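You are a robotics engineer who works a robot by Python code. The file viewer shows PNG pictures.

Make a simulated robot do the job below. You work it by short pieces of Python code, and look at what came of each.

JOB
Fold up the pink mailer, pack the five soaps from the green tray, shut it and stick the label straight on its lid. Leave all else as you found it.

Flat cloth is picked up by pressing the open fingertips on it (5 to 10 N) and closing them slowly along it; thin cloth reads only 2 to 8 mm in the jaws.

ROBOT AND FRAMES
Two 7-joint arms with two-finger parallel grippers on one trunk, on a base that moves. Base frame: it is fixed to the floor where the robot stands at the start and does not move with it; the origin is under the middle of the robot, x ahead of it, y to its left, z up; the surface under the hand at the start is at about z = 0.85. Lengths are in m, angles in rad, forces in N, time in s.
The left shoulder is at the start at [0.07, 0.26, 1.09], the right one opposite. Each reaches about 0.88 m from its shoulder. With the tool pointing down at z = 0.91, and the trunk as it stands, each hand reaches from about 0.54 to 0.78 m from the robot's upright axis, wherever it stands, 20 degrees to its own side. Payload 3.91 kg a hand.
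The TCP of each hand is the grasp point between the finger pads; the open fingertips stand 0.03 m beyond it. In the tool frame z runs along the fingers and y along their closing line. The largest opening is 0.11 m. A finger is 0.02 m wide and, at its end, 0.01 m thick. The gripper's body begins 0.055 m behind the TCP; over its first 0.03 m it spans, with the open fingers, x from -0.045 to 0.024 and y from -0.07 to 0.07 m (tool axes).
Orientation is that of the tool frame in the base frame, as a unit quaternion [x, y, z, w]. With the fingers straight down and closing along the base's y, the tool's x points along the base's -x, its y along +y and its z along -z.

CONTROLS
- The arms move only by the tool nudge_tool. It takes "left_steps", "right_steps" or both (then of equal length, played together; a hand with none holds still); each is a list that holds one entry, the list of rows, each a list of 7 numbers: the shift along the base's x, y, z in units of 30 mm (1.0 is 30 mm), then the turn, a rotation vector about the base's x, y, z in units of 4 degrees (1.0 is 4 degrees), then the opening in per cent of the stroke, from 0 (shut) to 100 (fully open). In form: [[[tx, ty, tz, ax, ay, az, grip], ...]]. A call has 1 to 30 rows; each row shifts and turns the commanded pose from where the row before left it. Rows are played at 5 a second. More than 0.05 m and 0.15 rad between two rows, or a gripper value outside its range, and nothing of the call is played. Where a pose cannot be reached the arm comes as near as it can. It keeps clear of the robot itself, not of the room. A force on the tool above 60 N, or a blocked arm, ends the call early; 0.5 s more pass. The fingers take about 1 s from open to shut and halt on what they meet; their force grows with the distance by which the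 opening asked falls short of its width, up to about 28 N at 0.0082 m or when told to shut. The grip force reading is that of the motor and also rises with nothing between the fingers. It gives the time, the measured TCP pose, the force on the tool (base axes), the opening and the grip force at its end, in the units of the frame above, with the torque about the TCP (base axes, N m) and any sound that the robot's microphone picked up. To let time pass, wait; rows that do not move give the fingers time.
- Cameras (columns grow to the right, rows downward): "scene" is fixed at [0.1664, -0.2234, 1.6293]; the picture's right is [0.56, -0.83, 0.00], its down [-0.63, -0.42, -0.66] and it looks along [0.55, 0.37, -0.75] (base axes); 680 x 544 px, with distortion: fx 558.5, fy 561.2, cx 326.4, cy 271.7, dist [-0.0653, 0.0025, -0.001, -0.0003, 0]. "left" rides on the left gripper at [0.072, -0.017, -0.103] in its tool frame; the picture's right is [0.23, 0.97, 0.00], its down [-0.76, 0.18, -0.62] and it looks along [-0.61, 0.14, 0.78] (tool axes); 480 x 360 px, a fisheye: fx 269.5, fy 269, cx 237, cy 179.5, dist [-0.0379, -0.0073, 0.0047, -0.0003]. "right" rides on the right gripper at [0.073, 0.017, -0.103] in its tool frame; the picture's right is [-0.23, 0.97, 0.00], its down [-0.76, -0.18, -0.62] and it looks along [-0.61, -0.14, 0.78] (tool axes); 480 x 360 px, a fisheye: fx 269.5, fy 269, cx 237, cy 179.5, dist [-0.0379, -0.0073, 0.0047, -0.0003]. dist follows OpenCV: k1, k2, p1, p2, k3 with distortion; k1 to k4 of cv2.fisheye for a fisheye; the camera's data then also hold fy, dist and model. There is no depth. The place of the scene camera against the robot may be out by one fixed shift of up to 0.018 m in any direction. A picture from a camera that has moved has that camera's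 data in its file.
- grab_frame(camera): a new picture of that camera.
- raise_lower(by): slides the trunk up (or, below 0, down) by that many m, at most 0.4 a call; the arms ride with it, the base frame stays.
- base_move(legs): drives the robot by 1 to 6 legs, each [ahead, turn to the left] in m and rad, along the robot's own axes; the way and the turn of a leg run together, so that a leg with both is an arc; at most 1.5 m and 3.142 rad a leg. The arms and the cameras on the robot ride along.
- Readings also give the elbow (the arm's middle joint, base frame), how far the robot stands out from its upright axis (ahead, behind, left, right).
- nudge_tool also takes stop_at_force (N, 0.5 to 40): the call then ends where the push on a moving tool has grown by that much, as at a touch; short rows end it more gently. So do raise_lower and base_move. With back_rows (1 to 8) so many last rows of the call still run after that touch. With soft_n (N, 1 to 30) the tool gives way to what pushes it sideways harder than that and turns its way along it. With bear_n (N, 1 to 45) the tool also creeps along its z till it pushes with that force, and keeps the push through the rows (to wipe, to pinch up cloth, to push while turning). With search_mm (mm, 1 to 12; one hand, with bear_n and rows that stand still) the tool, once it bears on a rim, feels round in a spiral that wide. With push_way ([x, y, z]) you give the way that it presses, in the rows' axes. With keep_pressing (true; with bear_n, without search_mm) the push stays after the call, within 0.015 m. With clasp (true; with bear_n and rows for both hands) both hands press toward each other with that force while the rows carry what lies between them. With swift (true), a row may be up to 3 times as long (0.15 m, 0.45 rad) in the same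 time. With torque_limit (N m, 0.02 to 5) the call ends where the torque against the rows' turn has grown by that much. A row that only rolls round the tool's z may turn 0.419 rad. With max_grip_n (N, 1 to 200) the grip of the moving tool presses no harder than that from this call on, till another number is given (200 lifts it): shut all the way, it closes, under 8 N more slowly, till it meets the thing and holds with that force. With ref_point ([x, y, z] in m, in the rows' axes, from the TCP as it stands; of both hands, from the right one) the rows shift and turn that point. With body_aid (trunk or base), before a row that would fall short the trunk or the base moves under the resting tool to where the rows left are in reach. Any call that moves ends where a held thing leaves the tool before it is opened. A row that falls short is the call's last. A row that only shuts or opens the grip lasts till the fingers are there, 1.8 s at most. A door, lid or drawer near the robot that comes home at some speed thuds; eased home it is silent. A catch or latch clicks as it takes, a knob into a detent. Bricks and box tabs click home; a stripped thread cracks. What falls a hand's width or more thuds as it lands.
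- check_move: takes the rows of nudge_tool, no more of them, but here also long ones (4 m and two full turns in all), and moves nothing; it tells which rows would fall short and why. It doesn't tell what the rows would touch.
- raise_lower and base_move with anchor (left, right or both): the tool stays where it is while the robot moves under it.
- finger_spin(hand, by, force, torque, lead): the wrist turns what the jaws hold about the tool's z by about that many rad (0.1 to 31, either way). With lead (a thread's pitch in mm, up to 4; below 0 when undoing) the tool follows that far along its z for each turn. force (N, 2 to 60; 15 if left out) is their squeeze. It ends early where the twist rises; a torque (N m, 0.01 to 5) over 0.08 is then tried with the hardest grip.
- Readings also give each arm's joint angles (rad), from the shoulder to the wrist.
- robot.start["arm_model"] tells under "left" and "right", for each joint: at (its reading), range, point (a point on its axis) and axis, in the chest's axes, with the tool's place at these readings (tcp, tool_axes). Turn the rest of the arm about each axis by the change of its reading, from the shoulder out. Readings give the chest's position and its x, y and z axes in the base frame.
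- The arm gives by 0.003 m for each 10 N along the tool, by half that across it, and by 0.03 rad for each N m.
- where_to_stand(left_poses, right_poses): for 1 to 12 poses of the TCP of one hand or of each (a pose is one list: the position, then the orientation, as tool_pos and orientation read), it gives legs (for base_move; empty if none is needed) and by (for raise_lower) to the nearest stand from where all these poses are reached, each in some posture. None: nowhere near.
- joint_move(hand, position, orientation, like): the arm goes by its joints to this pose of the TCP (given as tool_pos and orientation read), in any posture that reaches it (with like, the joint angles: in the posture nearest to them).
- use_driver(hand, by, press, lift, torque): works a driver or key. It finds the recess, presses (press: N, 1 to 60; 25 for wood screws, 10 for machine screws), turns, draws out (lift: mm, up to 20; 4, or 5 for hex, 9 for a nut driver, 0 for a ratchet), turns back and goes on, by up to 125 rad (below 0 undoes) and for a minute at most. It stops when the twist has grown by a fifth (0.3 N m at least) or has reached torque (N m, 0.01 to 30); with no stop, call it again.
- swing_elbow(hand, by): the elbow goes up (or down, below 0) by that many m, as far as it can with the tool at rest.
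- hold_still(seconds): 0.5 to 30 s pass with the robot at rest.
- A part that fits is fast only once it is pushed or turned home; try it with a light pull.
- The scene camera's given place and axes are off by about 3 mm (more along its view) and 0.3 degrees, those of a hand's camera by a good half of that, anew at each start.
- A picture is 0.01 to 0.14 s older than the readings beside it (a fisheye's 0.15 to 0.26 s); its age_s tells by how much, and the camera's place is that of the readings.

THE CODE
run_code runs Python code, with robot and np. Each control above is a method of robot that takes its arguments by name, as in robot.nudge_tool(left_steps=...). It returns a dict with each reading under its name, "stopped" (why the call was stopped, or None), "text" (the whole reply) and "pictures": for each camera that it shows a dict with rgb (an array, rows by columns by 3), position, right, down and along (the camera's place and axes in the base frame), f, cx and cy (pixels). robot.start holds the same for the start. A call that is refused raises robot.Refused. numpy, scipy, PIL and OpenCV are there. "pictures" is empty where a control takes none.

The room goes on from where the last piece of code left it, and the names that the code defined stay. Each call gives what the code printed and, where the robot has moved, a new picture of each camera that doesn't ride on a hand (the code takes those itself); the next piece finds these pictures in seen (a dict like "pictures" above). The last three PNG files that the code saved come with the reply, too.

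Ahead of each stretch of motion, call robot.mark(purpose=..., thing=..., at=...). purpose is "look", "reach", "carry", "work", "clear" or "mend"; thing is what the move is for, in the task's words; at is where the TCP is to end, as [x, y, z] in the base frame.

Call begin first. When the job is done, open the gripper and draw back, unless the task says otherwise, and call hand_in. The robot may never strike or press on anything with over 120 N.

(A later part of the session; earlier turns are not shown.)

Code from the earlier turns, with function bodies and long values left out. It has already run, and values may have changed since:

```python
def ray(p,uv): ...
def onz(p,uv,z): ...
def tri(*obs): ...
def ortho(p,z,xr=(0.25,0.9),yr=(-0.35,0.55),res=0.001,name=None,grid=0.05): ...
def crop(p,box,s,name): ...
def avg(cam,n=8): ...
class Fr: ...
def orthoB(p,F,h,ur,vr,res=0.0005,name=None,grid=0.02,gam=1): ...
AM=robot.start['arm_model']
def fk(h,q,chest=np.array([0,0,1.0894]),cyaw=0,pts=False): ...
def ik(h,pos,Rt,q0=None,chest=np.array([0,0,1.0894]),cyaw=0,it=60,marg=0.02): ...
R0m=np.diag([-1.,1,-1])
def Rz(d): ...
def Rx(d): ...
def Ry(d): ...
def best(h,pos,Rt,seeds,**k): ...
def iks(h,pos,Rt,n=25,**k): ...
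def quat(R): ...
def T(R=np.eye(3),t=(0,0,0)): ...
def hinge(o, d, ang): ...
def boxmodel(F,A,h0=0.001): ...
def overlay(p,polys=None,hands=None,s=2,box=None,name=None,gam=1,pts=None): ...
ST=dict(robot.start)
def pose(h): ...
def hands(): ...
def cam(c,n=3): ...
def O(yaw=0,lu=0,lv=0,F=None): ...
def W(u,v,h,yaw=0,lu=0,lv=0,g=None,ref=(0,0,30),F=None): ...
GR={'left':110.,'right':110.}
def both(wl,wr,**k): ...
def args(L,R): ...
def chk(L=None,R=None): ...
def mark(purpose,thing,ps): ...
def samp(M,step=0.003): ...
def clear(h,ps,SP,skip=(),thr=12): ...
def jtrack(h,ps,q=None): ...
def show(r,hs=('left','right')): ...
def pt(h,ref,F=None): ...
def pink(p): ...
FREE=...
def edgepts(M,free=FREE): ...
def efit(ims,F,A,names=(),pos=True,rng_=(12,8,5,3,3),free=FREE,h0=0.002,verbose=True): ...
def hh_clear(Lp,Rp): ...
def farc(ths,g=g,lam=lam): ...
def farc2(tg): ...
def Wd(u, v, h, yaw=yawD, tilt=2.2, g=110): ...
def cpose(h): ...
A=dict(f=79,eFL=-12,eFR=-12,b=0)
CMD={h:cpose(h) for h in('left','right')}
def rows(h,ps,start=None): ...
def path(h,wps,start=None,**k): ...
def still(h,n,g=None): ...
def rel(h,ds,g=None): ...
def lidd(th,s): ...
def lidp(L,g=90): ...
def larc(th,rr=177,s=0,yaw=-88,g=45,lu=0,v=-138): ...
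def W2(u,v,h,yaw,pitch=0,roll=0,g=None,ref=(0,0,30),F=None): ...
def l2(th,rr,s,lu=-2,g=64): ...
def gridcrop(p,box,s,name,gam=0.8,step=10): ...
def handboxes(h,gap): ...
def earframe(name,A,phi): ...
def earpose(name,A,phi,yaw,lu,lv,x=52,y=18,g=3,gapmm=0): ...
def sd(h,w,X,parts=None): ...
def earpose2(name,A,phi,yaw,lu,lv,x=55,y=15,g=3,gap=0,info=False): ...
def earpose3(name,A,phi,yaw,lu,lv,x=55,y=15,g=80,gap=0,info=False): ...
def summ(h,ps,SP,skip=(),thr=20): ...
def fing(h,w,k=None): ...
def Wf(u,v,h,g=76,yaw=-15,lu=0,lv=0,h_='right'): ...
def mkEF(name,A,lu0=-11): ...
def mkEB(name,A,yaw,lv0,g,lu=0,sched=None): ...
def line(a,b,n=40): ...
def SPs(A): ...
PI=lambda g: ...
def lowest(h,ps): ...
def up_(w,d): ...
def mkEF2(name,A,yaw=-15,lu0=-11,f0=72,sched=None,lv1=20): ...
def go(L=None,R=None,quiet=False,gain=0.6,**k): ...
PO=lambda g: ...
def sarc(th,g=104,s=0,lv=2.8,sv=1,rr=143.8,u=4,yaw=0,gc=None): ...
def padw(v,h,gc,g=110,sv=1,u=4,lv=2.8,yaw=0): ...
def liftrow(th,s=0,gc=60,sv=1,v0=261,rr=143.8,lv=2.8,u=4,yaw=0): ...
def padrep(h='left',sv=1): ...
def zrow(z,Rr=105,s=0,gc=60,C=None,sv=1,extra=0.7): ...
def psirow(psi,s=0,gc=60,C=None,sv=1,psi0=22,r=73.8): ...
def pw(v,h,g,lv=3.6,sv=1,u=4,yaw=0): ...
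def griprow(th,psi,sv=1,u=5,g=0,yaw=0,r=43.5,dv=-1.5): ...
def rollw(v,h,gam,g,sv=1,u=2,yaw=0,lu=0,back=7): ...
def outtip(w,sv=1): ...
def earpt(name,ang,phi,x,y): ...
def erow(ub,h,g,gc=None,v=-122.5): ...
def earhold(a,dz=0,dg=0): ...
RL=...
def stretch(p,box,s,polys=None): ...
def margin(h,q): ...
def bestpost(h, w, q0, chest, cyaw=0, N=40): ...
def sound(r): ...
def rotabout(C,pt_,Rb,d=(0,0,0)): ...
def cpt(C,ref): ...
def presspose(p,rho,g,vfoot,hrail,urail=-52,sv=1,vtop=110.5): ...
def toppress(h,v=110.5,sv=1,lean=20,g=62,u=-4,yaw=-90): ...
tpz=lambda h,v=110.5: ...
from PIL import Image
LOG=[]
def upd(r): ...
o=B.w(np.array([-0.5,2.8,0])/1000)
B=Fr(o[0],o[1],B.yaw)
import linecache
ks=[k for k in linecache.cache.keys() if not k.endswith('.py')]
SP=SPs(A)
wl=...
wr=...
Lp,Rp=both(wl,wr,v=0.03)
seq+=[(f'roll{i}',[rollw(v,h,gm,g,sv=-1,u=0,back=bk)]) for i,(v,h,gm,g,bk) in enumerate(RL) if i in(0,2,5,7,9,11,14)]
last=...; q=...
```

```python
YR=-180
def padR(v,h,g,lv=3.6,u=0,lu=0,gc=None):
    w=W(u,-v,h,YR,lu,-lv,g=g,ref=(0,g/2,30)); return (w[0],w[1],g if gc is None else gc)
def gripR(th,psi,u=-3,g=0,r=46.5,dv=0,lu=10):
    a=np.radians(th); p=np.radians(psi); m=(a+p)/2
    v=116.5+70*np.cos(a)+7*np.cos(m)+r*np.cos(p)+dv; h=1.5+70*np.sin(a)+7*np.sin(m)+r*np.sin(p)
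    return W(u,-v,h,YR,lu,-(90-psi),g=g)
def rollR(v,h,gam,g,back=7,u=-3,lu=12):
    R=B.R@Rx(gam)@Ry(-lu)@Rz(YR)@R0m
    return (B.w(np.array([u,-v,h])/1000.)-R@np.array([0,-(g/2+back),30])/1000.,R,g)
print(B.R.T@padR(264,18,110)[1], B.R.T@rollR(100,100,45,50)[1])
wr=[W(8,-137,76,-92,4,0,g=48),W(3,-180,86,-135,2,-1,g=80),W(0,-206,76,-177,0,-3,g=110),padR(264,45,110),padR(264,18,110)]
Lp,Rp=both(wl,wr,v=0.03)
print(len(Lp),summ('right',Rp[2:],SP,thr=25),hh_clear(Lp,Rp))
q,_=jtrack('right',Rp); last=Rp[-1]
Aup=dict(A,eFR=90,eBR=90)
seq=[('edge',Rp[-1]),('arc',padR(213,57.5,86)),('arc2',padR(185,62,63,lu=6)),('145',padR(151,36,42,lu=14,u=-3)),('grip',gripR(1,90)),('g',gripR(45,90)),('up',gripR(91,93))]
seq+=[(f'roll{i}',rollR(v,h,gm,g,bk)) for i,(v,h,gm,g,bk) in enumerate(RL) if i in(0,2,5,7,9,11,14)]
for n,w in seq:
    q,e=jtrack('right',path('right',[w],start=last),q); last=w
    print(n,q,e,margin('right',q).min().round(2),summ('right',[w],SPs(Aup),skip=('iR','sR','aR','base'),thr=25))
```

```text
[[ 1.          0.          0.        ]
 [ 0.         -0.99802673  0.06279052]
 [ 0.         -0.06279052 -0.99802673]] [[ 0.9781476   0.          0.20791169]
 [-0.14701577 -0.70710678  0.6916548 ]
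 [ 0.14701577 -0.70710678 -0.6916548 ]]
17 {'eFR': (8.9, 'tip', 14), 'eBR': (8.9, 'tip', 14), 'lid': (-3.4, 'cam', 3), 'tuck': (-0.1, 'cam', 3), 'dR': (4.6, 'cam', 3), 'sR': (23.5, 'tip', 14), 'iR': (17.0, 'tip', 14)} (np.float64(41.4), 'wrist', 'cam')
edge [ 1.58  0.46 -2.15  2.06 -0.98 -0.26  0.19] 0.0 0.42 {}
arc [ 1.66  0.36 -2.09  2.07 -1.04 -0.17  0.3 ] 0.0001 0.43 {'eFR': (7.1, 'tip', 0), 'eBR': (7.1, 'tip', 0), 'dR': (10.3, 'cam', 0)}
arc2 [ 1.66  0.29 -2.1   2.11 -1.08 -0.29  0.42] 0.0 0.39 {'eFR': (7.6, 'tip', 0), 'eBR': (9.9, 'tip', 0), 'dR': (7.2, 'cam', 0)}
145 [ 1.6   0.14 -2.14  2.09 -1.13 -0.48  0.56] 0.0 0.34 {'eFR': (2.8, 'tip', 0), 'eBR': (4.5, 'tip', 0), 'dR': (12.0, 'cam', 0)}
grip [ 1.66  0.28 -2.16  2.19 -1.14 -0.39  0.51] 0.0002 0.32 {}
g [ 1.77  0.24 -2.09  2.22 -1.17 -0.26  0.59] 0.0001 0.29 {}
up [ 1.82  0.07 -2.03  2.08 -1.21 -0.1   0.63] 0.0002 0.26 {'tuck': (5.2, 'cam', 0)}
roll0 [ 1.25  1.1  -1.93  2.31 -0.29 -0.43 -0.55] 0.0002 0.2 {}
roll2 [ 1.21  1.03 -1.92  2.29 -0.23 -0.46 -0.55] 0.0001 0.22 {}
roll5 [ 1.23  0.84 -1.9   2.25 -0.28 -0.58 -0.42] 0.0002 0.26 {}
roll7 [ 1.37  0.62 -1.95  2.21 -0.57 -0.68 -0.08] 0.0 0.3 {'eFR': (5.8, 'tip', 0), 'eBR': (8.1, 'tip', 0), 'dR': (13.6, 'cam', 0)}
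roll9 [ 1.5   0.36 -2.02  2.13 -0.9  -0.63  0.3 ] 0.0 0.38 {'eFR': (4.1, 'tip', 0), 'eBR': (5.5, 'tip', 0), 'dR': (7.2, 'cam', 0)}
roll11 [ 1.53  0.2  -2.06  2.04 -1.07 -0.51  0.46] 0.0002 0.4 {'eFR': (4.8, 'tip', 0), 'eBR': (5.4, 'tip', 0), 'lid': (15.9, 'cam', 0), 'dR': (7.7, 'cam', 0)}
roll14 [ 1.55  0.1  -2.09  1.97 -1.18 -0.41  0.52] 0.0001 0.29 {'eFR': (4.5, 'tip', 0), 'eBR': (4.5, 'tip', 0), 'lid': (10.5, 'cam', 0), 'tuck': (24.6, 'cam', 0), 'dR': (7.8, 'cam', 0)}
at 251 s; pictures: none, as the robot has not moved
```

```python
wr=[W(6,-138,76,-90,7,0,g=48),W(-4,-188,84,-128,10,-1,g=80),W(-2,-207,76,-175,6,-3,g=110),padR(264,45,110,lu=1),padR(264,18,110)]
Lp,Rp=both(wl,wr,v=0.03)
print(len(Lp),summ('right',Rp[2:],SP,thr=25),summ('left',Lp[2:],SP,thr=20),hh_clear(Lp,Rp),jtrack('right',Rp))
assert 'every row' in chk(Lp,Rp)['text']
mark('reach','edge of the right side wall of the pink mailer',Rp)
r=go(Lp,Rp,max_grip_n=200)
pl=cam('left',3); ps=cam('scene',3); pr=cam('right',3)
M=boxmodel(B,A,0.0015)
a=overlay(pl,M,None,2,None,gam=0.7); b=overlay(pr,M,None,2,None,gam=0.7)
Image.fromarray(np.hstack([np.array(a),np.array(b)])).save('h.png')
overlay(ps,M,None,3,(190,240,500,544),'s.png',gam=0.7)
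```

```text
16 {'eFR': (8.9, 'tip', 13), 'eBR': (8.9, 'tip', 13), 'lid': (23.5, 'cam', 2), 'tuck': (23.9, 'cam', 2), 'dR': (24.7, 'cam', 3), 'sR': (23.5, 'tip', 13), 'iR': (17.0, 'tip', 13)} {'eFL': (11.2, 'tip', 0), 'eBL': (11.3, 'tip', 0), 'sL': (7.7, 'tip', 0), 'aL': (5.5, 'tip', 0), 'iL': (5.5, 'tip', 0), 'tuck': (19.1, 'body2', 6), 'lid': (18.9, 'body2', 8), 'base': (3.0, 'tip', 13)} (np.float64(42.5), 'wrist', 'cam') (array([ 1.6 ,  0.44, -2.19,  2.06, -0.95, -0.26,  0.19]), np.float64(0.0002))
check 16 rows: every row is in reach
>>> ['stops so far: 1, the hardest at 68 N']
left vs plan [-1.   0.   0.7]
right vs plan [ 2.2 -1.9  0.4]
L tip[-1.1 34.9  5.2] yaw -89.9 lu -0.1 lv 0.2 gap 62.3 gf 0.1 F[ 0.1  0.7 -0.1] T[-0.    0.02 -0.03] q[ 1.55  0.04 -2.13  1.62 -1.01 -0.04  1.33]
R tip[   2.2 -211.4   21.8] yaw -179.9 lu 0.0 lv -2.8 gap 109.1 gf 0.0 F[ 0.4 -0.3  0.3] T[-0.01 -0.02 -0.01] q[ 1.6   0.44 -2.18  2.06 -0.96 -0.25  0.2 ]
  | stops so far: 1, the hardest at 68 N
t 255.0 chest z 1.301
at 255 s; pictures: scene, h.png, s.png
```

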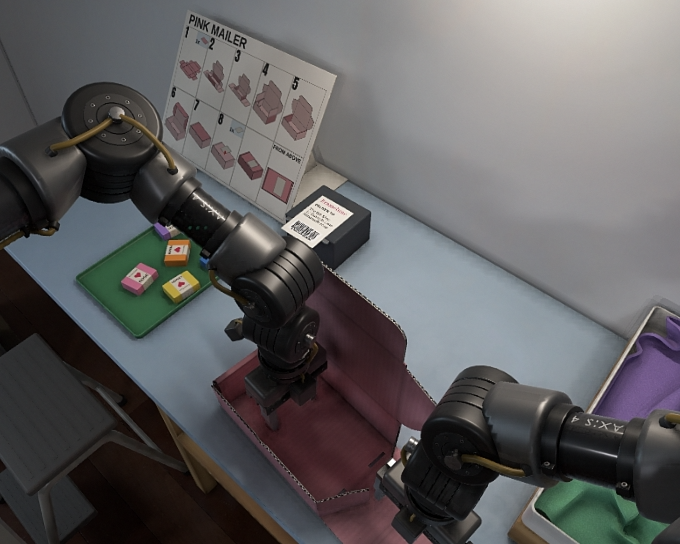

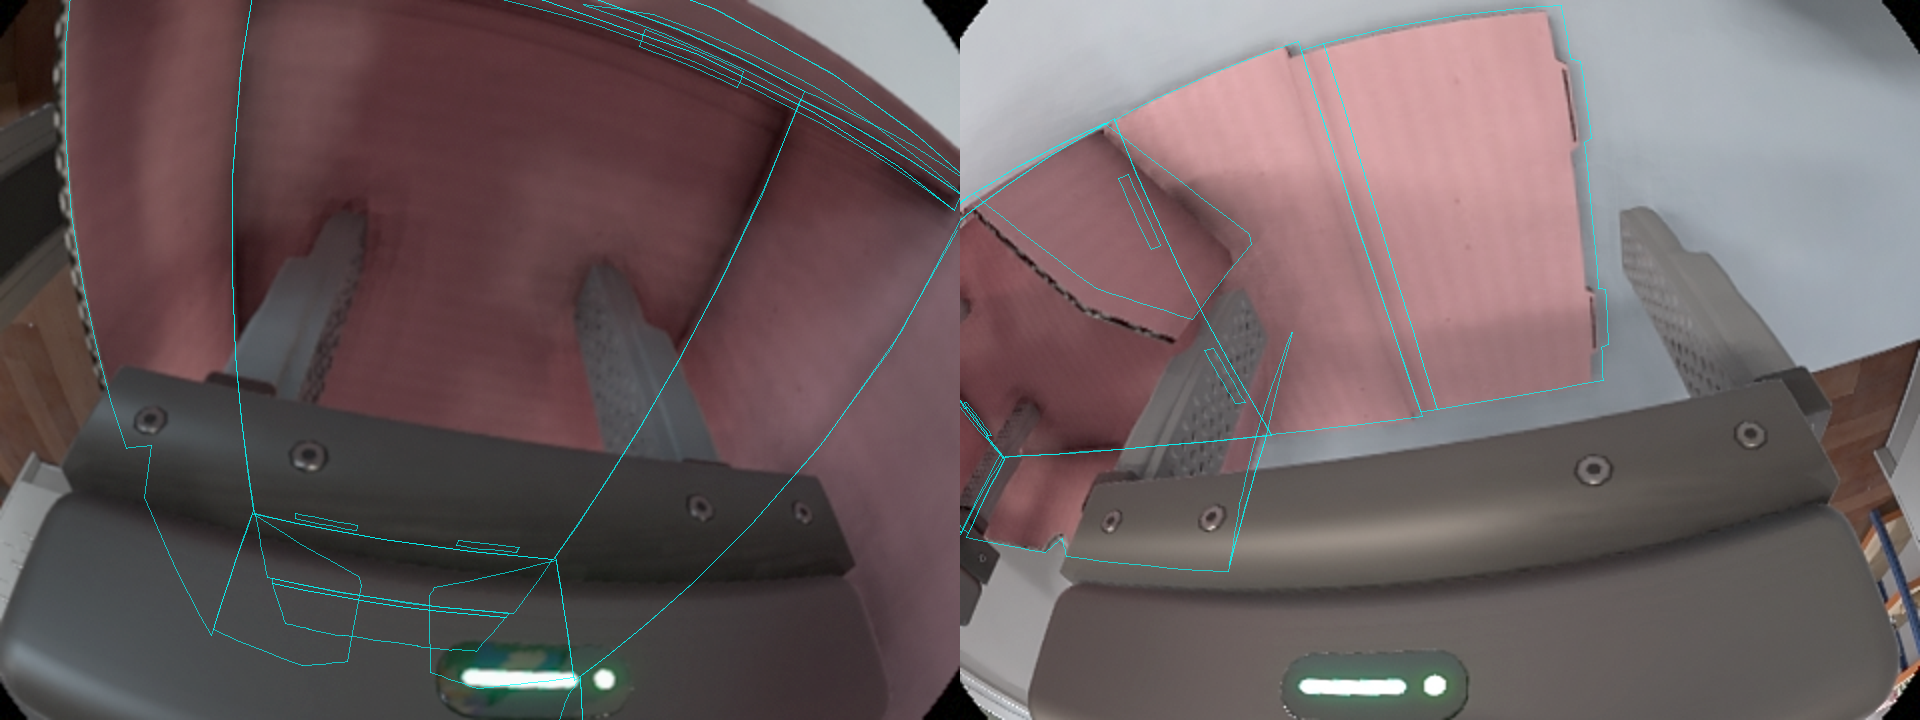

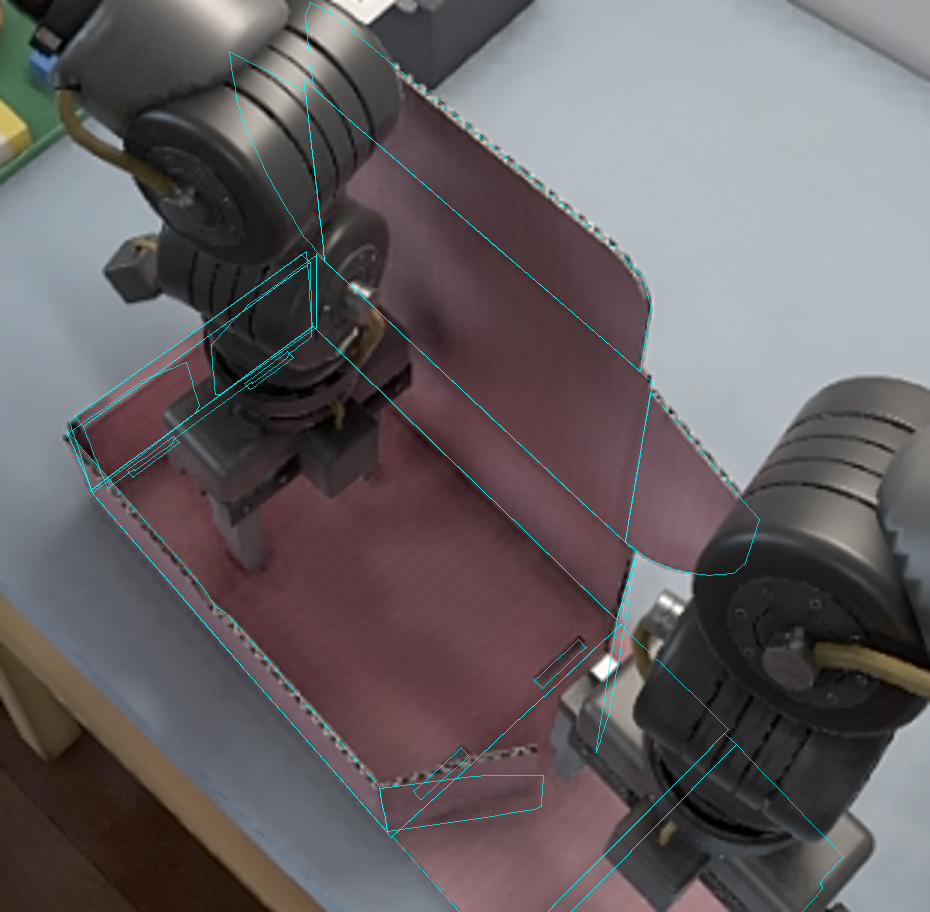

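```python
A.update(eFR=67,eBR=64)
B2,_=efit([pr],B,A,[],True,free={'iR':[0,1,5,9,10]})
print((B.l(B2.o)*1000).round(1))
B3,_=efit([ps],B,A,[],True,free={k:FREE[k] for k in('tuck','dR')})
orthoB(pr,B,0.00255,(-0.085,0.085),(-0.285,-0.165),0.0002,'o.png',grid=0.01,gam=0.8)
overlay(pr,None,[hands()[1]],6,(270,60,400,200),'h.png',gam=0.8)
```

```text
fit [ 0.99  4.13 -0.19] n [25] rms 0.23 -> [0.4634 0.0225 0.85  ] -14.1
[-0.   4.2  0. ]
fit [-2.56  0.27  0.59] n [34] rms 0.25 -> [0.4598 0.0186 0.85  ] -13.32
at 255 s; pictures: o.png, h.png
```

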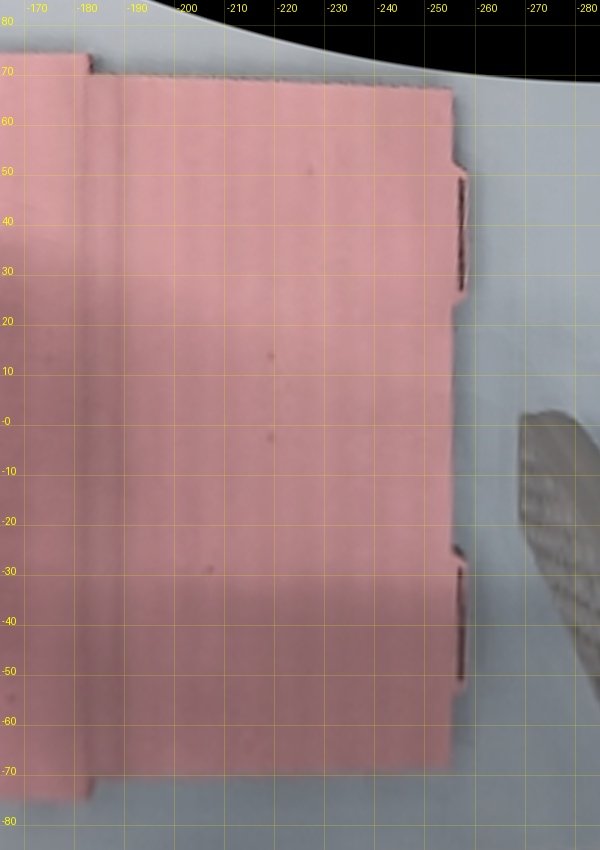

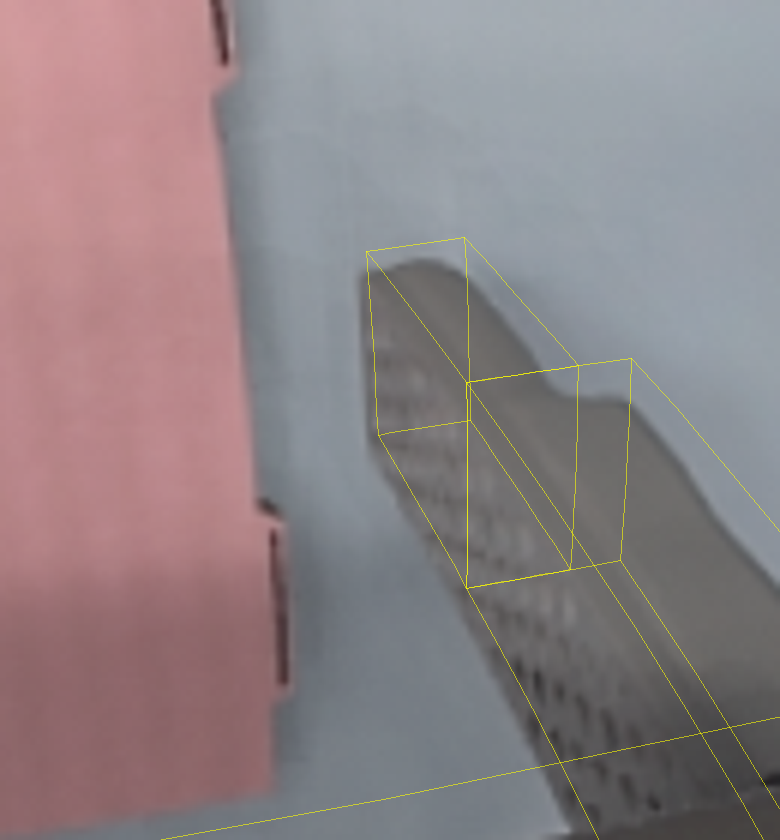

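```python
def upd(r):
    ST.update({k:v for k,v in r.items() if k not in('pictures','text')}); LOG.append(r['text'])
    base=set(robot.start.keys())|{'left_mean force','right_mean force','left_still pressing with','right_still pressing with','stops so far'}
    ex=[l for l in r['text'].split('\n') if l.strip() and l.split(':')[0] not in base and 'joints allow' not in l]
    if ex: print('>>>',ex)
    return r
L_=still('left',6)
mark('work','hold the floor of the pink mailer',L_)
r=go(L=L_,bear_n=30,keep_pressing=True,quiet=True); show(r,['left'])
def padrepR():
    g=ST['right_finger_gap']*1000
    print('outer pad',pt('right',(0,g/2,30)).round(1),'inner',pt('right',(0,-g/2,30)).round(1),'F',(np.array(ST.get('right_mean force'))@B.R).round(2),(np.array(ST['right_wrist_force'])@B.R).round(1))
R_=path('right',[padR(260.5,9,110),padR(259.5,1.2,110)],v=0.008); R_+=[R_[-1]]
print(len(R_),lowest('right',R_),summ('right',R_,SPs(A),thr=15))
assert 'every row' in chk(R=R_)['text']
mark('reach','edge of the right side wall of the pink mailer',R_)
r=go(R=R_); padrepR()
```

```text
left vs plan [  1.2  -1.1 -10.7]
L tip[ 0.4 34.7  3.4] yaw -90.0 lu 0.1 lv -0.1 gap 62.1 gf 0.0 F[-1.2  5.2 30.5] T[0.15 0.15 0.02] q[ 1.54  0.04 -2.13  1.6  -1.01 -0.04  1.32]
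  | left_mean force: [-0.06, 3.06, 22.36]
  | left_still pressing with: 30
  | right_mean force: [0.08, 0.41, 0.31]
  | stops so far: 1, the hardest at 68 N
t 256.4 chest z 1.3005
6 [16.4 12.3  7.   2.6  0.6  0.6] {'eFR': (0.9, 'tip', 3), 'eBR': (2.3, 'tip', 0), 'iR': (-0.3, 'tip', 5), 'sR': (6.7, 'tip', 5)}
check 6 rows: every row is in reach
right vs plan [ 1.9 -0.8  1.5]
L tip[ 0.4 34.7  3.5] yaw -90.0 lu 0.1 lv -0.1 gap 62.1 gf 0.0 F[-0.6  5.3 30.1] T[0.13 0.15 0.  ] q[ 1.54  0.04 -2.13  1.6  -1.01 -0.04  1.31]
R tip[   1.9 -205.5    6.2] yaw -180.0 lu -0.1 lv -3.5 gap 109.1 gf 0.0 F[-0.7  0.1 -0.9] T[0.01 0.02 0.03] q[ 1.56  0.43 -2.2   2.01 -0.92 -0.27  0.16]
  | left_still pressing with: 30
  | stops so far: 1, the hardest at 68 N
t 258.3 chest z 1.3034
outer pad [   1.9 -259.9    2.9] inner [   1.9 -151.     9.4] F [-0.02  0.42  0.31] [-0.7  0.1 -0.9]
at 258 s; pictures: scene
```

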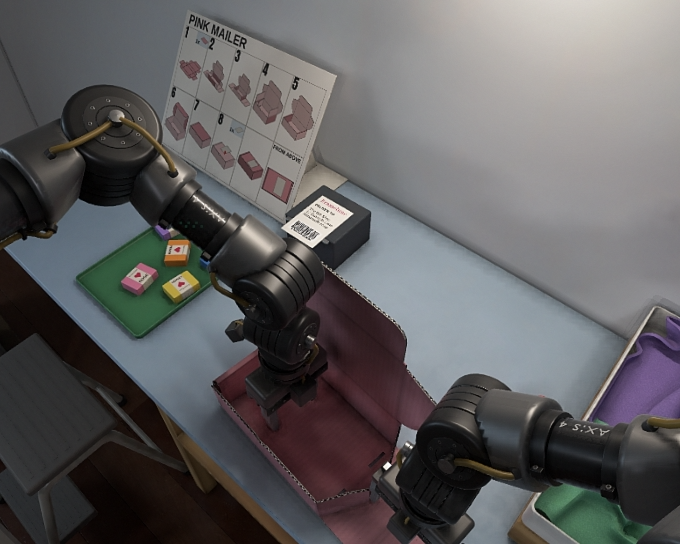

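```python
p,R=pose('right'); print(B.R.T@(CMD['right'][0]-p)*1000)
R_=[(CMD['right'][0]+B.R@np.array([0,0.5,-1.5])/1000,CMD['right'][1],g) for g in (110,60,60,60,60)]
r=go(R=R_,max_grip_n=5.5,gain=0); CMD['right']=R_[-1][:2]; padrepR()
pr=cam('right',3); overlay(pr,None,None,6,(270,60,400,200),'h.png',gam=0.8)
```

```text
[-0.76222199  0.31334369 -0.60228783]
right vs plan [-0.8 -3.6  0.1]
L tip[ 0.4 34.6  3.5] yaw -90.0 lu -0.0 lv -0.2 gap 62.1 gf 0.0 F[ 0.1  5.8 29.2] T[ 0.15  0.1  -0.03] q[ 1.54  0.04 -2.13  1.6  -1.01 -0.05  1.31]
R tip[   0.1 -209.6    4.2] yaw -179.9 lu -0.2 lv -3.3 gap 95.6 gf 4.1 F[-1.1 -8.2 -0.3] T[-0.24  0.   -0.08] q[ 1.55  0.43 -2.2   2.01 -0.92 -0.27  0.15]
  | left_mean force: [0.63, 5.66, 29.27]
  | left_still pressing with: 30
  | right_mean force: [-2.69, -7.31, 0.06]
  | stops so far: 1, the hardest at 68 N
t 264.2 chest z 1.304
outer pad [   0.2 -257.3    1.4] inner [   0.  -161.8    6.9] F [-0.85 -7.74  0.06] [-1.1 -8.2 -0.3]
at 266 s; pictures: scene, h.png
```

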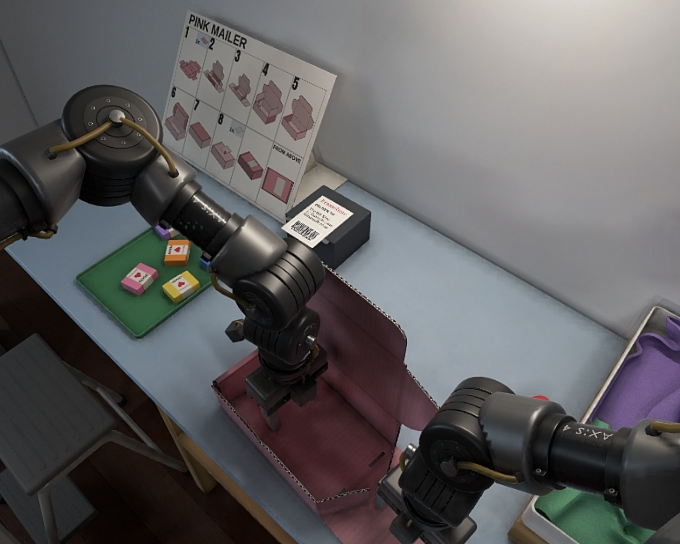

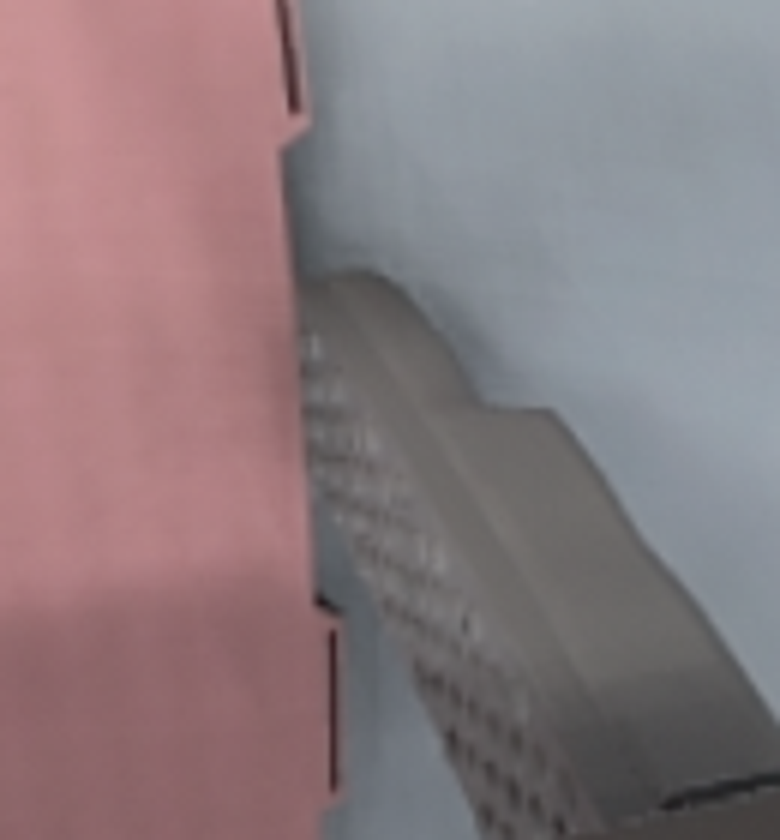

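```python
C0R=CMD['right']
R_=rel('right',[(0,0,-4),(0,0,-8),(0,0,-11),(0,0,-11),(0,0,-11)],60)+[zrow(z,C=C0R,sv=-1) for z in(-4.5,-0.5,2,5.5,10,16,23,30)]
assert 'every row' in chk(R=R_)['text']
mark('work','raise the right side wall of the pink mailer',R_)
r=go(R=R_,gain=0); CMD['right']=R_[-1][:2]; padrepR()
pr=cam('right',3); overlay(pr,boxmodel(B,dict(A,sR=2,aR=10,bR=10),0.0015),None,2,None,'h.png',gam=0.8)
```

```text
check 13 rows: every row is in reach
right vs plan [ 0.4 -3.   1.7]
L tip[ 0.4 34.7  3.4] yaw -90.0 lu -0.0 lv -0.2 gap 62.1 gf 0.1 F[-0.5  5.4 31. ] T[0.1  0.19 0.02] q[ 1.54  0.04 -2.13  1.6  -1.01 -0.05  1.31]
R tip[   1.7 -204.1   34.2] yaw -179.8 lu 0.1 lv -2.9 gap 93.6 gf 3.6 F[ 1.  -7.8  0.9] T[-0.36 -0.02  0.01] q[ 1.61  0.43 -2.17  2.06 -0.98 -0.24  0.21]
  | left_still pressing with: 30
  | stops so far: 1, the hardest at 68 N
t 271.1 chest z 1.304
outer pad [   1.9 -250.8   31.9] inner [   1.5 -157.3   36.6] F [-0.85 -7.74  0.06] [ 1.  -7.8  0.9]
at 273 s; pictures: scene, h.png
```

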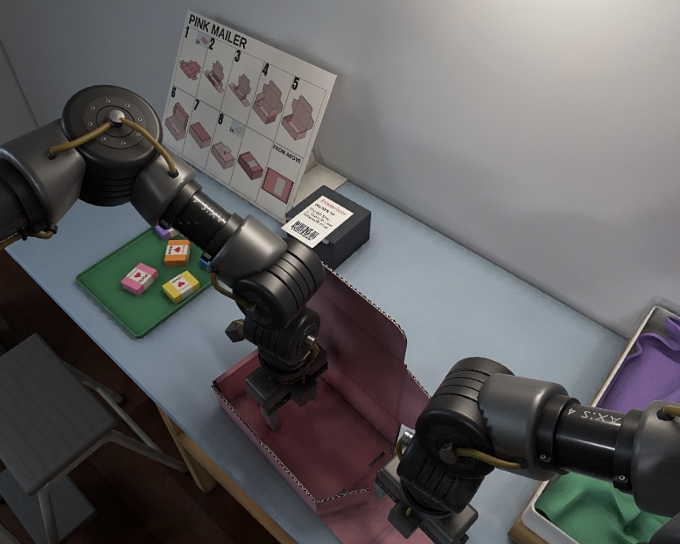

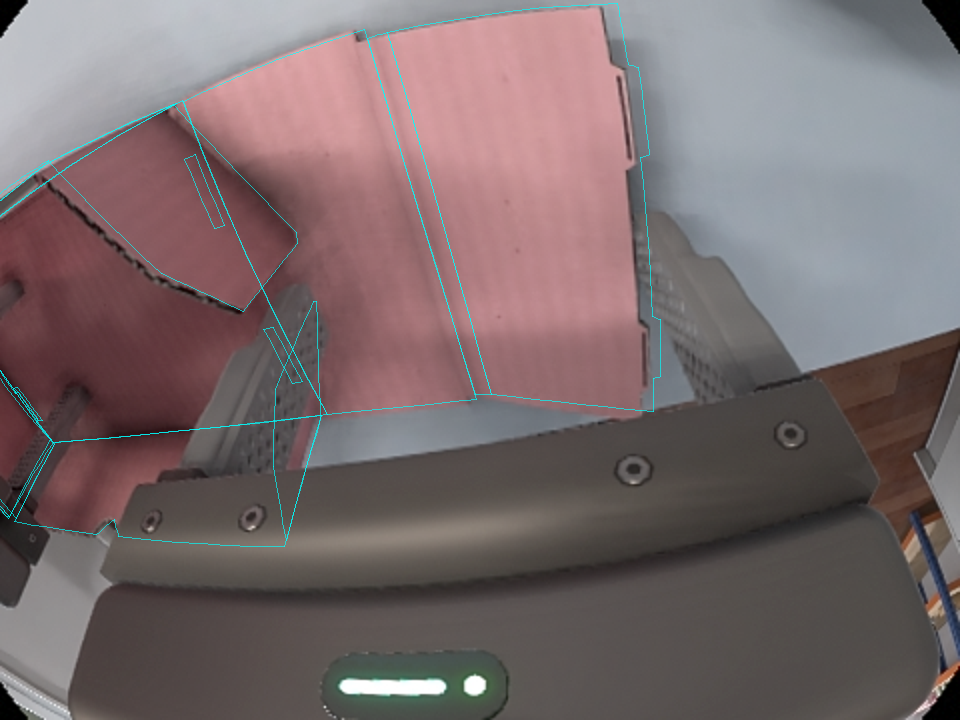

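```python
C1R=CMD['right']
R_=[psirow(p,s,C=C1R,sv=-1,psi0=24) for p,s in((28,0),(34,0),(40,0),(46,0.5),(52,2),(57,5),(60,9),(61,11))]
print(summ('right',[(p,R,93) for p,R,g in R_],SPs(A),skip=('iR','sR','aR'),thr=20))
assert 'every row' in chk(R=R_)['text']
r=go(R=R_,gain=0); CMD['right']=R_[-1][:2]; padrepR()
pr=cam('right',3); overlay(pr,boxmodel(B,dict(A,sR=2,aR=30,bR=31),0.0015),None,2,None,'h.png',gam=0.8)
print(cpt(CMD['right'],(0,ST['right_finger_gap']*500,30)))
```

```text
{'eFR': (3.7, 'tip', 0), 'eBR': (3.0, 'tip', 0), 'dR': (8.6, 'cam', 7)}
check 8 rows: every row is in reach
right vs plan [ 0.9 -2.  -0.5]
L tip[ 0.4 34.8  3.4] yaw -90.0 lu 0.1 lv -0.1 gap 62.1 gf 0.1 F[-0.6  4.4 31. ] T[0.12 0.17 0.02] q[ 1.54  0.04 -2.13  1.6  -1.01 -0.04  1.31]
R tip[   2.2 -171.1   56.4] yaw -180.0 lu 0.2 lv -3.5 gap 83.1 gf 0.8 F[ 0.6 -2.9  1.4] T[-0.08 -0.04  0.  ] q[ 1.66  0.35 -2.14  2.05 -1.   -0.18  0.3 ]
  | left_still pressing with: 30
  | stops so far: 1, the hardest at 68 N
t 277.3 chest z 1.302
outer pad [   2.2 -212.6   53.8] inner [   2.2 -129.6   58.9] F [-0.85 -7.74  0.06] [ 0.6 -2.9  1.4]
[   1.12123103 -210.08002433   53.8808801 ]
at 279 s; pictures: scene, h.png
```

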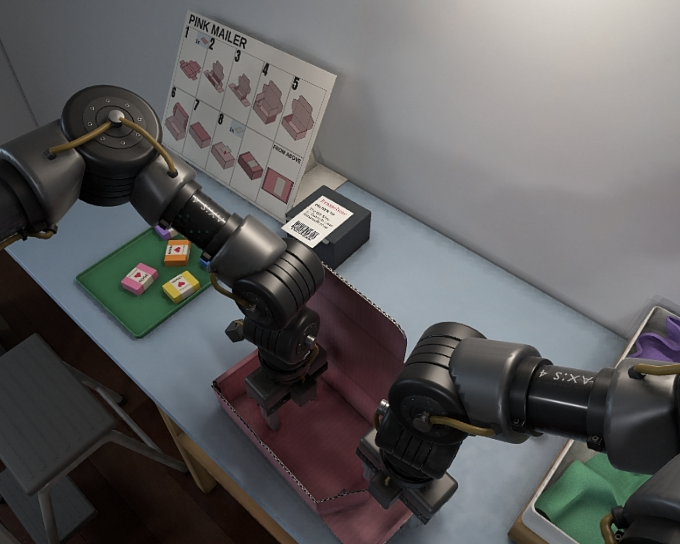

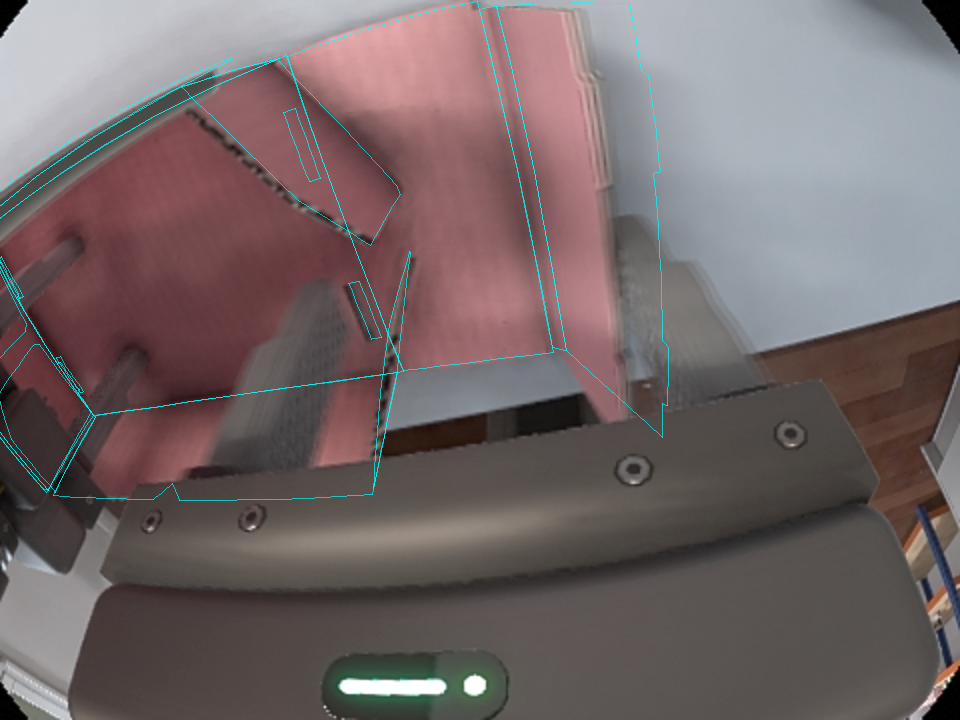

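```python
r=upd(robot.grab_frame(camera='right')); g=ST['right_finger_gap']*1000; print(g,cpt(CMD['right'],(0,g/2,30)))
DV=-2.5
sched=[(200,59,64,3),(193,62,62,6),(184,62,58,9),(175,60.5,53,12),(166,57.5,46,14),(158,53,42,16),(153,48,42,17),(151,42,42,17),(151,36,42,17),(151,34,42,17)]
R_=[padR(v+DV,h+10*np.sin(np.radians(lu))*0.5,g,lu=lu,u=-1) for v,h,g,lu in sched]
print(summ('right',R_,SPs(A),skip=('iR','sR','aR'),thr=20),hh_clear(still('left',len(R_)),R_),jtrack('right',R_))
print([cpt(w,(0,w[2]/2,30)).round(0) for w in R_[:2]])
chk(R=R_);
```

```text
>>> ['taken']
83.1 [   1.12123103 -210.08002433   53.8808801 ]
{'eFR': (7.8, 'tip', 9), 'eBR': (6.9, 'tip', 9), 'dR': (6.4, 'cam', 0)} (np.float64(58.7), 'motor', 'body') (array([ 1.62,  0.09, -2.2 ,  2.09, -1.12, -0.53,  0.62]), np.float64(0.0002))
[array([  -1., -198.,   59.]), array([  -1., -190.,   63.])]
check 10 rows: every row is in reach
at 279 s; pictures: scene
```

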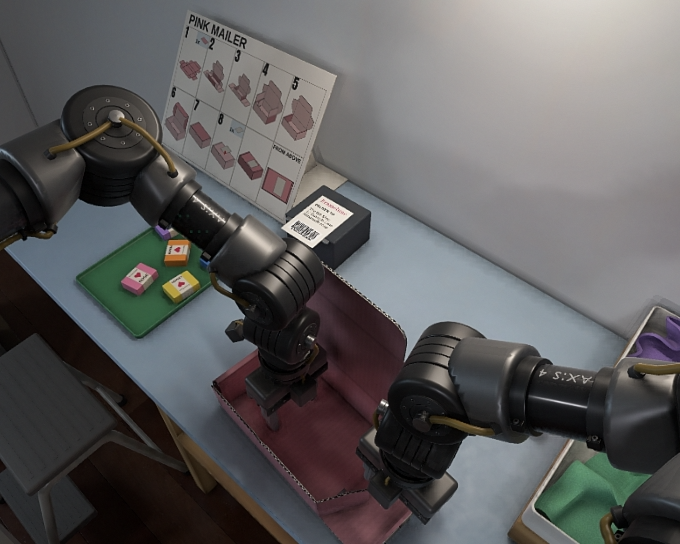

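```python
sched=[(201,59,66,5),(193,62,62,8),(184,62,58,11),(175,60.5,53,13),(166,57.5,46,15),(158,53,42,16),(153,48,42,17),(151,42,42,17),(151,36,42,17),(151,34,42,17),(151,34,42,17)]
R_=[padR(v+DV,h+10*np.sin(np.radians(lu))*0.5,g,lu=lu,u=-1) for v,h,g,lu in sched]
assert 'every row' in chk(R=R_)['text']
mark('work','break the double crease of the right side wall',R_)
r=go(R=R_,gain=0,max_grip_n=200); CMD['right']=R_[-1][:2]; padrepR()
pr=cam('right',3); ps=cam('scene',2)
At=dict(A,sR=0,aR=70,bR=72,eFR=80,eBR=80)
overlay(pr,boxmodel(B,At,0.0015),None,2,None,'h.png',gam=0.8)
overlay(ps,boxmodel(B,At,0.0015),None,4,(270,340,500,544),'s.png',gam=0.7)
```

```text
check 11 rows: every row is in reach
right vs plan [-0.4 -0.8 -0.3]
L tip[ 0.4 34.7  3.5] yaw -90.0 lu 0.1 lv -0.1 gap 62.1 gf 0.1 F[-0.7  3.4 29.5] T[0.09 0.11 0.01] q[ 1.54  0.04 -2.13  1.6  -1.01 -0.04  1.32]
R tip[  -2.1 -128.2   37. ] yaw -179.7 lu 16.7 lv -3.6 gap 41.6 gf 0.1 F[-0.4  1.2  2.2] T[-0.07  0.02 -0.02] q[ 1.62  0.1  -2.2   2.1  -1.12 -0.53  0.62]
  | left_still pressing with: 30
  | stops so far: 1, the hardest at 68 N
t 281.7 chest z 1.2995
outer pad [  -1.7 -148.9   35.8] inner [  -2.6 -107.4   38.3] F [-0.85 -7.74  0.06] [-0.4  1.2  2.2]
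at 282 s; pictures: scene, h.png, s.png
```

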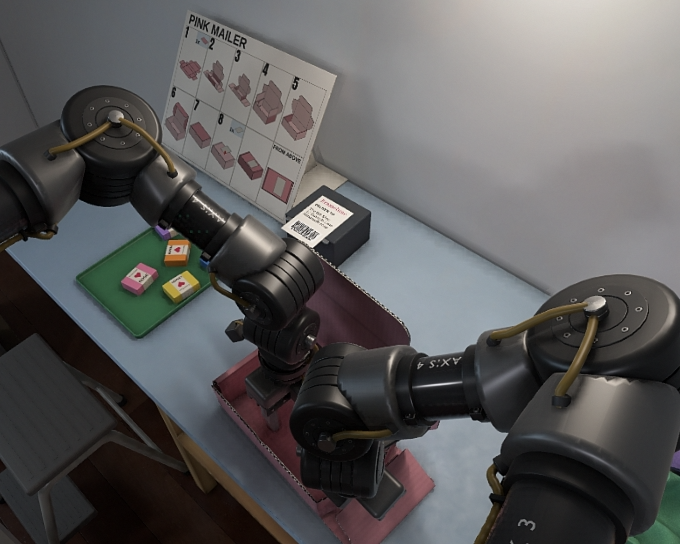

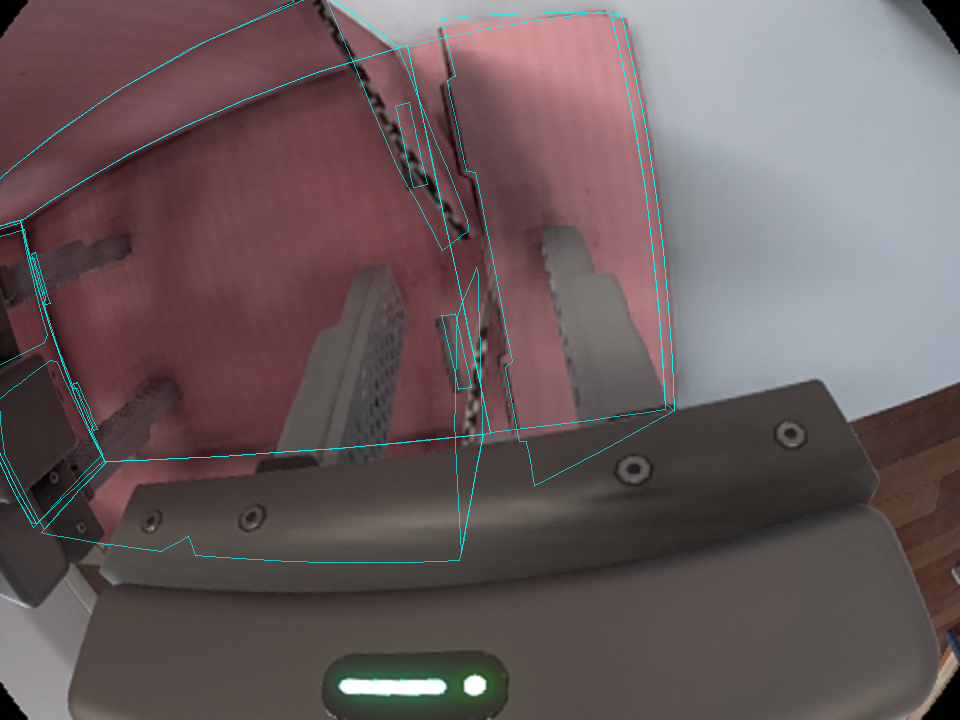

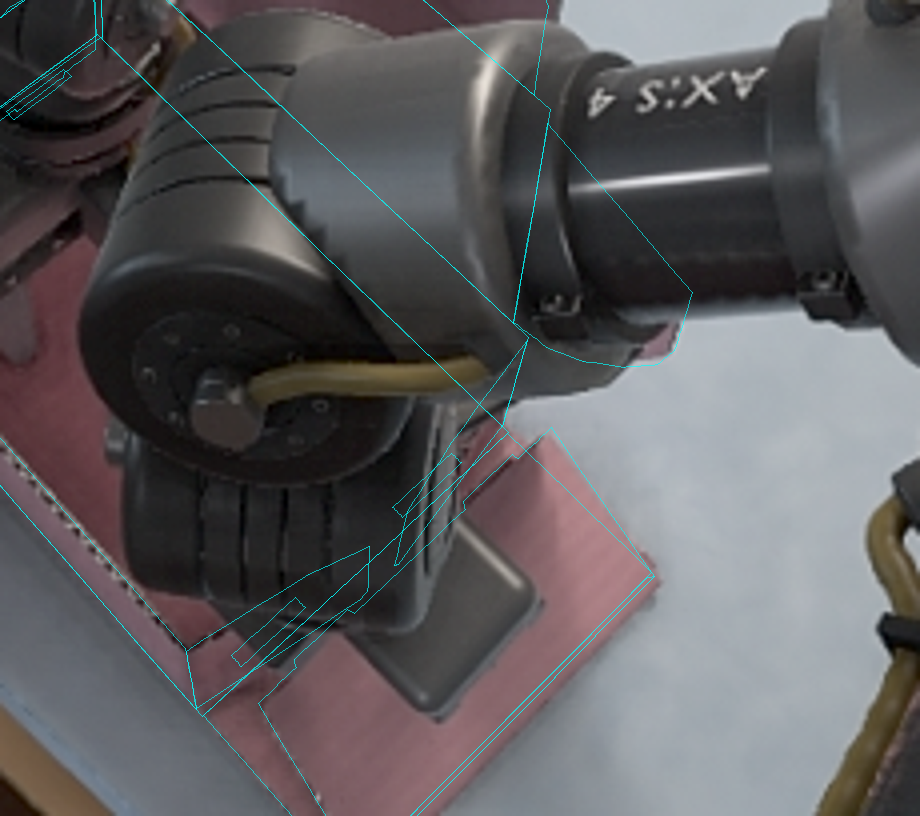

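```python
sched=[(154,39.5,42,3,17),(161,46.5,38,2.5,16),(171,52.5,30,2,15),(182,54,18,1,15),(189,52.5,8,.5,15),(190,51.5,0,0,15),(190,51.5,0,0,15),(190,51.5,0,0,15)]
R1=[padR(v+DV+0.5,h,g,lv=lv,lu=lu,u=min(2,-1+i*0.7)) for i,(v,h,g,lv,lu) in enumerate(sched)]
GRr=[gripR(t,p,r=46.5,dv=DV+0.5,u=2,lu=15) for t,p in((1,90),(7,90),(15,90),(25,90),(36,90),(47,91),(58,91),(68,92),(77,92),(84,93),(89,93),(91,93))]
print([cpt(w,(0,0,30)).round(1) for w in (R1[-1],GRr[0],GRr[-1])])
R_=R1+GRr
print(summ('right',R_,SPs(A),skip=('iR','sR','aR'),thr=20),hh_clear(still('left',len(R_)),R_),jtrack('right',R_))
assert 'every row' in chk(R=R_)['text']
mark('work','raise the right side wall of the pink mailer',R_)
r=go(R=R_,gain=0); CMD['right']=R_[-1][:2]
pr=cam('right',3); ps=cam('scene',2)
At=dict(A,sR=91,aR=1,bR=1,eFR=92,eBR=92)
overlay(pr,boxmodel(B,At,0.0015),None,2,None,'h.png',gam=0.8)
overlay(ps,boxmodel(B,At,0.0015),None,3,(190,240,500,544),'s.png',gam=0.7)
```

```text
[array([   2. , -188. ,   51.5]), array([   2. , -189.4,   54.2]), array([   2. , -110.6,  124.9])]
{'eFR': (2.9, 'tip', 2), 'eBR': (7.2, 'tip', 2), 'dR': (13.6, 'cam', 2), 'tuck': (8.3, 'cam', 19)} (np.float64(34.8), 'wrist', 'body2') (array([ 1.85,  0.01, -2.08,  2.11, -1.21, -0.17,  0.72]), np.float64(0.0002))
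check 20 rows: every row is in reach
>>> ['stopped in row 20 (right hand): the held thing left the tool; the commanded pose is now the measured one']
right vs plan [ 1.4 -9.8  1.3]
STOPPED: stopped in row 20 (right hand): the held thing left the tool; the commanded pose is now the measured one
L tip[ 0.8 34.7  2.5] yaw -90.1 lu -0.0 lv -0.0 gap 62.2 gf 0.2 F[-0.5  1.1  8.9] T[ 0.03 -0.03 -0.06] q[ 1.55  0.04 -2.12  1.61 -1.02 -0.04  1.32]
R tip[   3.3 -120.4  126.2] yaw -179.8 lu 14.8 lv 3.2 gap 0.1 gf 21.5 F[ 1.3  0.7 -0.1] T[0.02 0.01 0.01] q[ 1.85  0.04 -2.08  2.13 -1.22 -0.18  0.72]
  | left_still pressing with: 30
  | stops so far: 1, the hardest at 68 N
t 286.1 chest z 1.2978
at 286 s; pictures: scene, h.png, s.png
```

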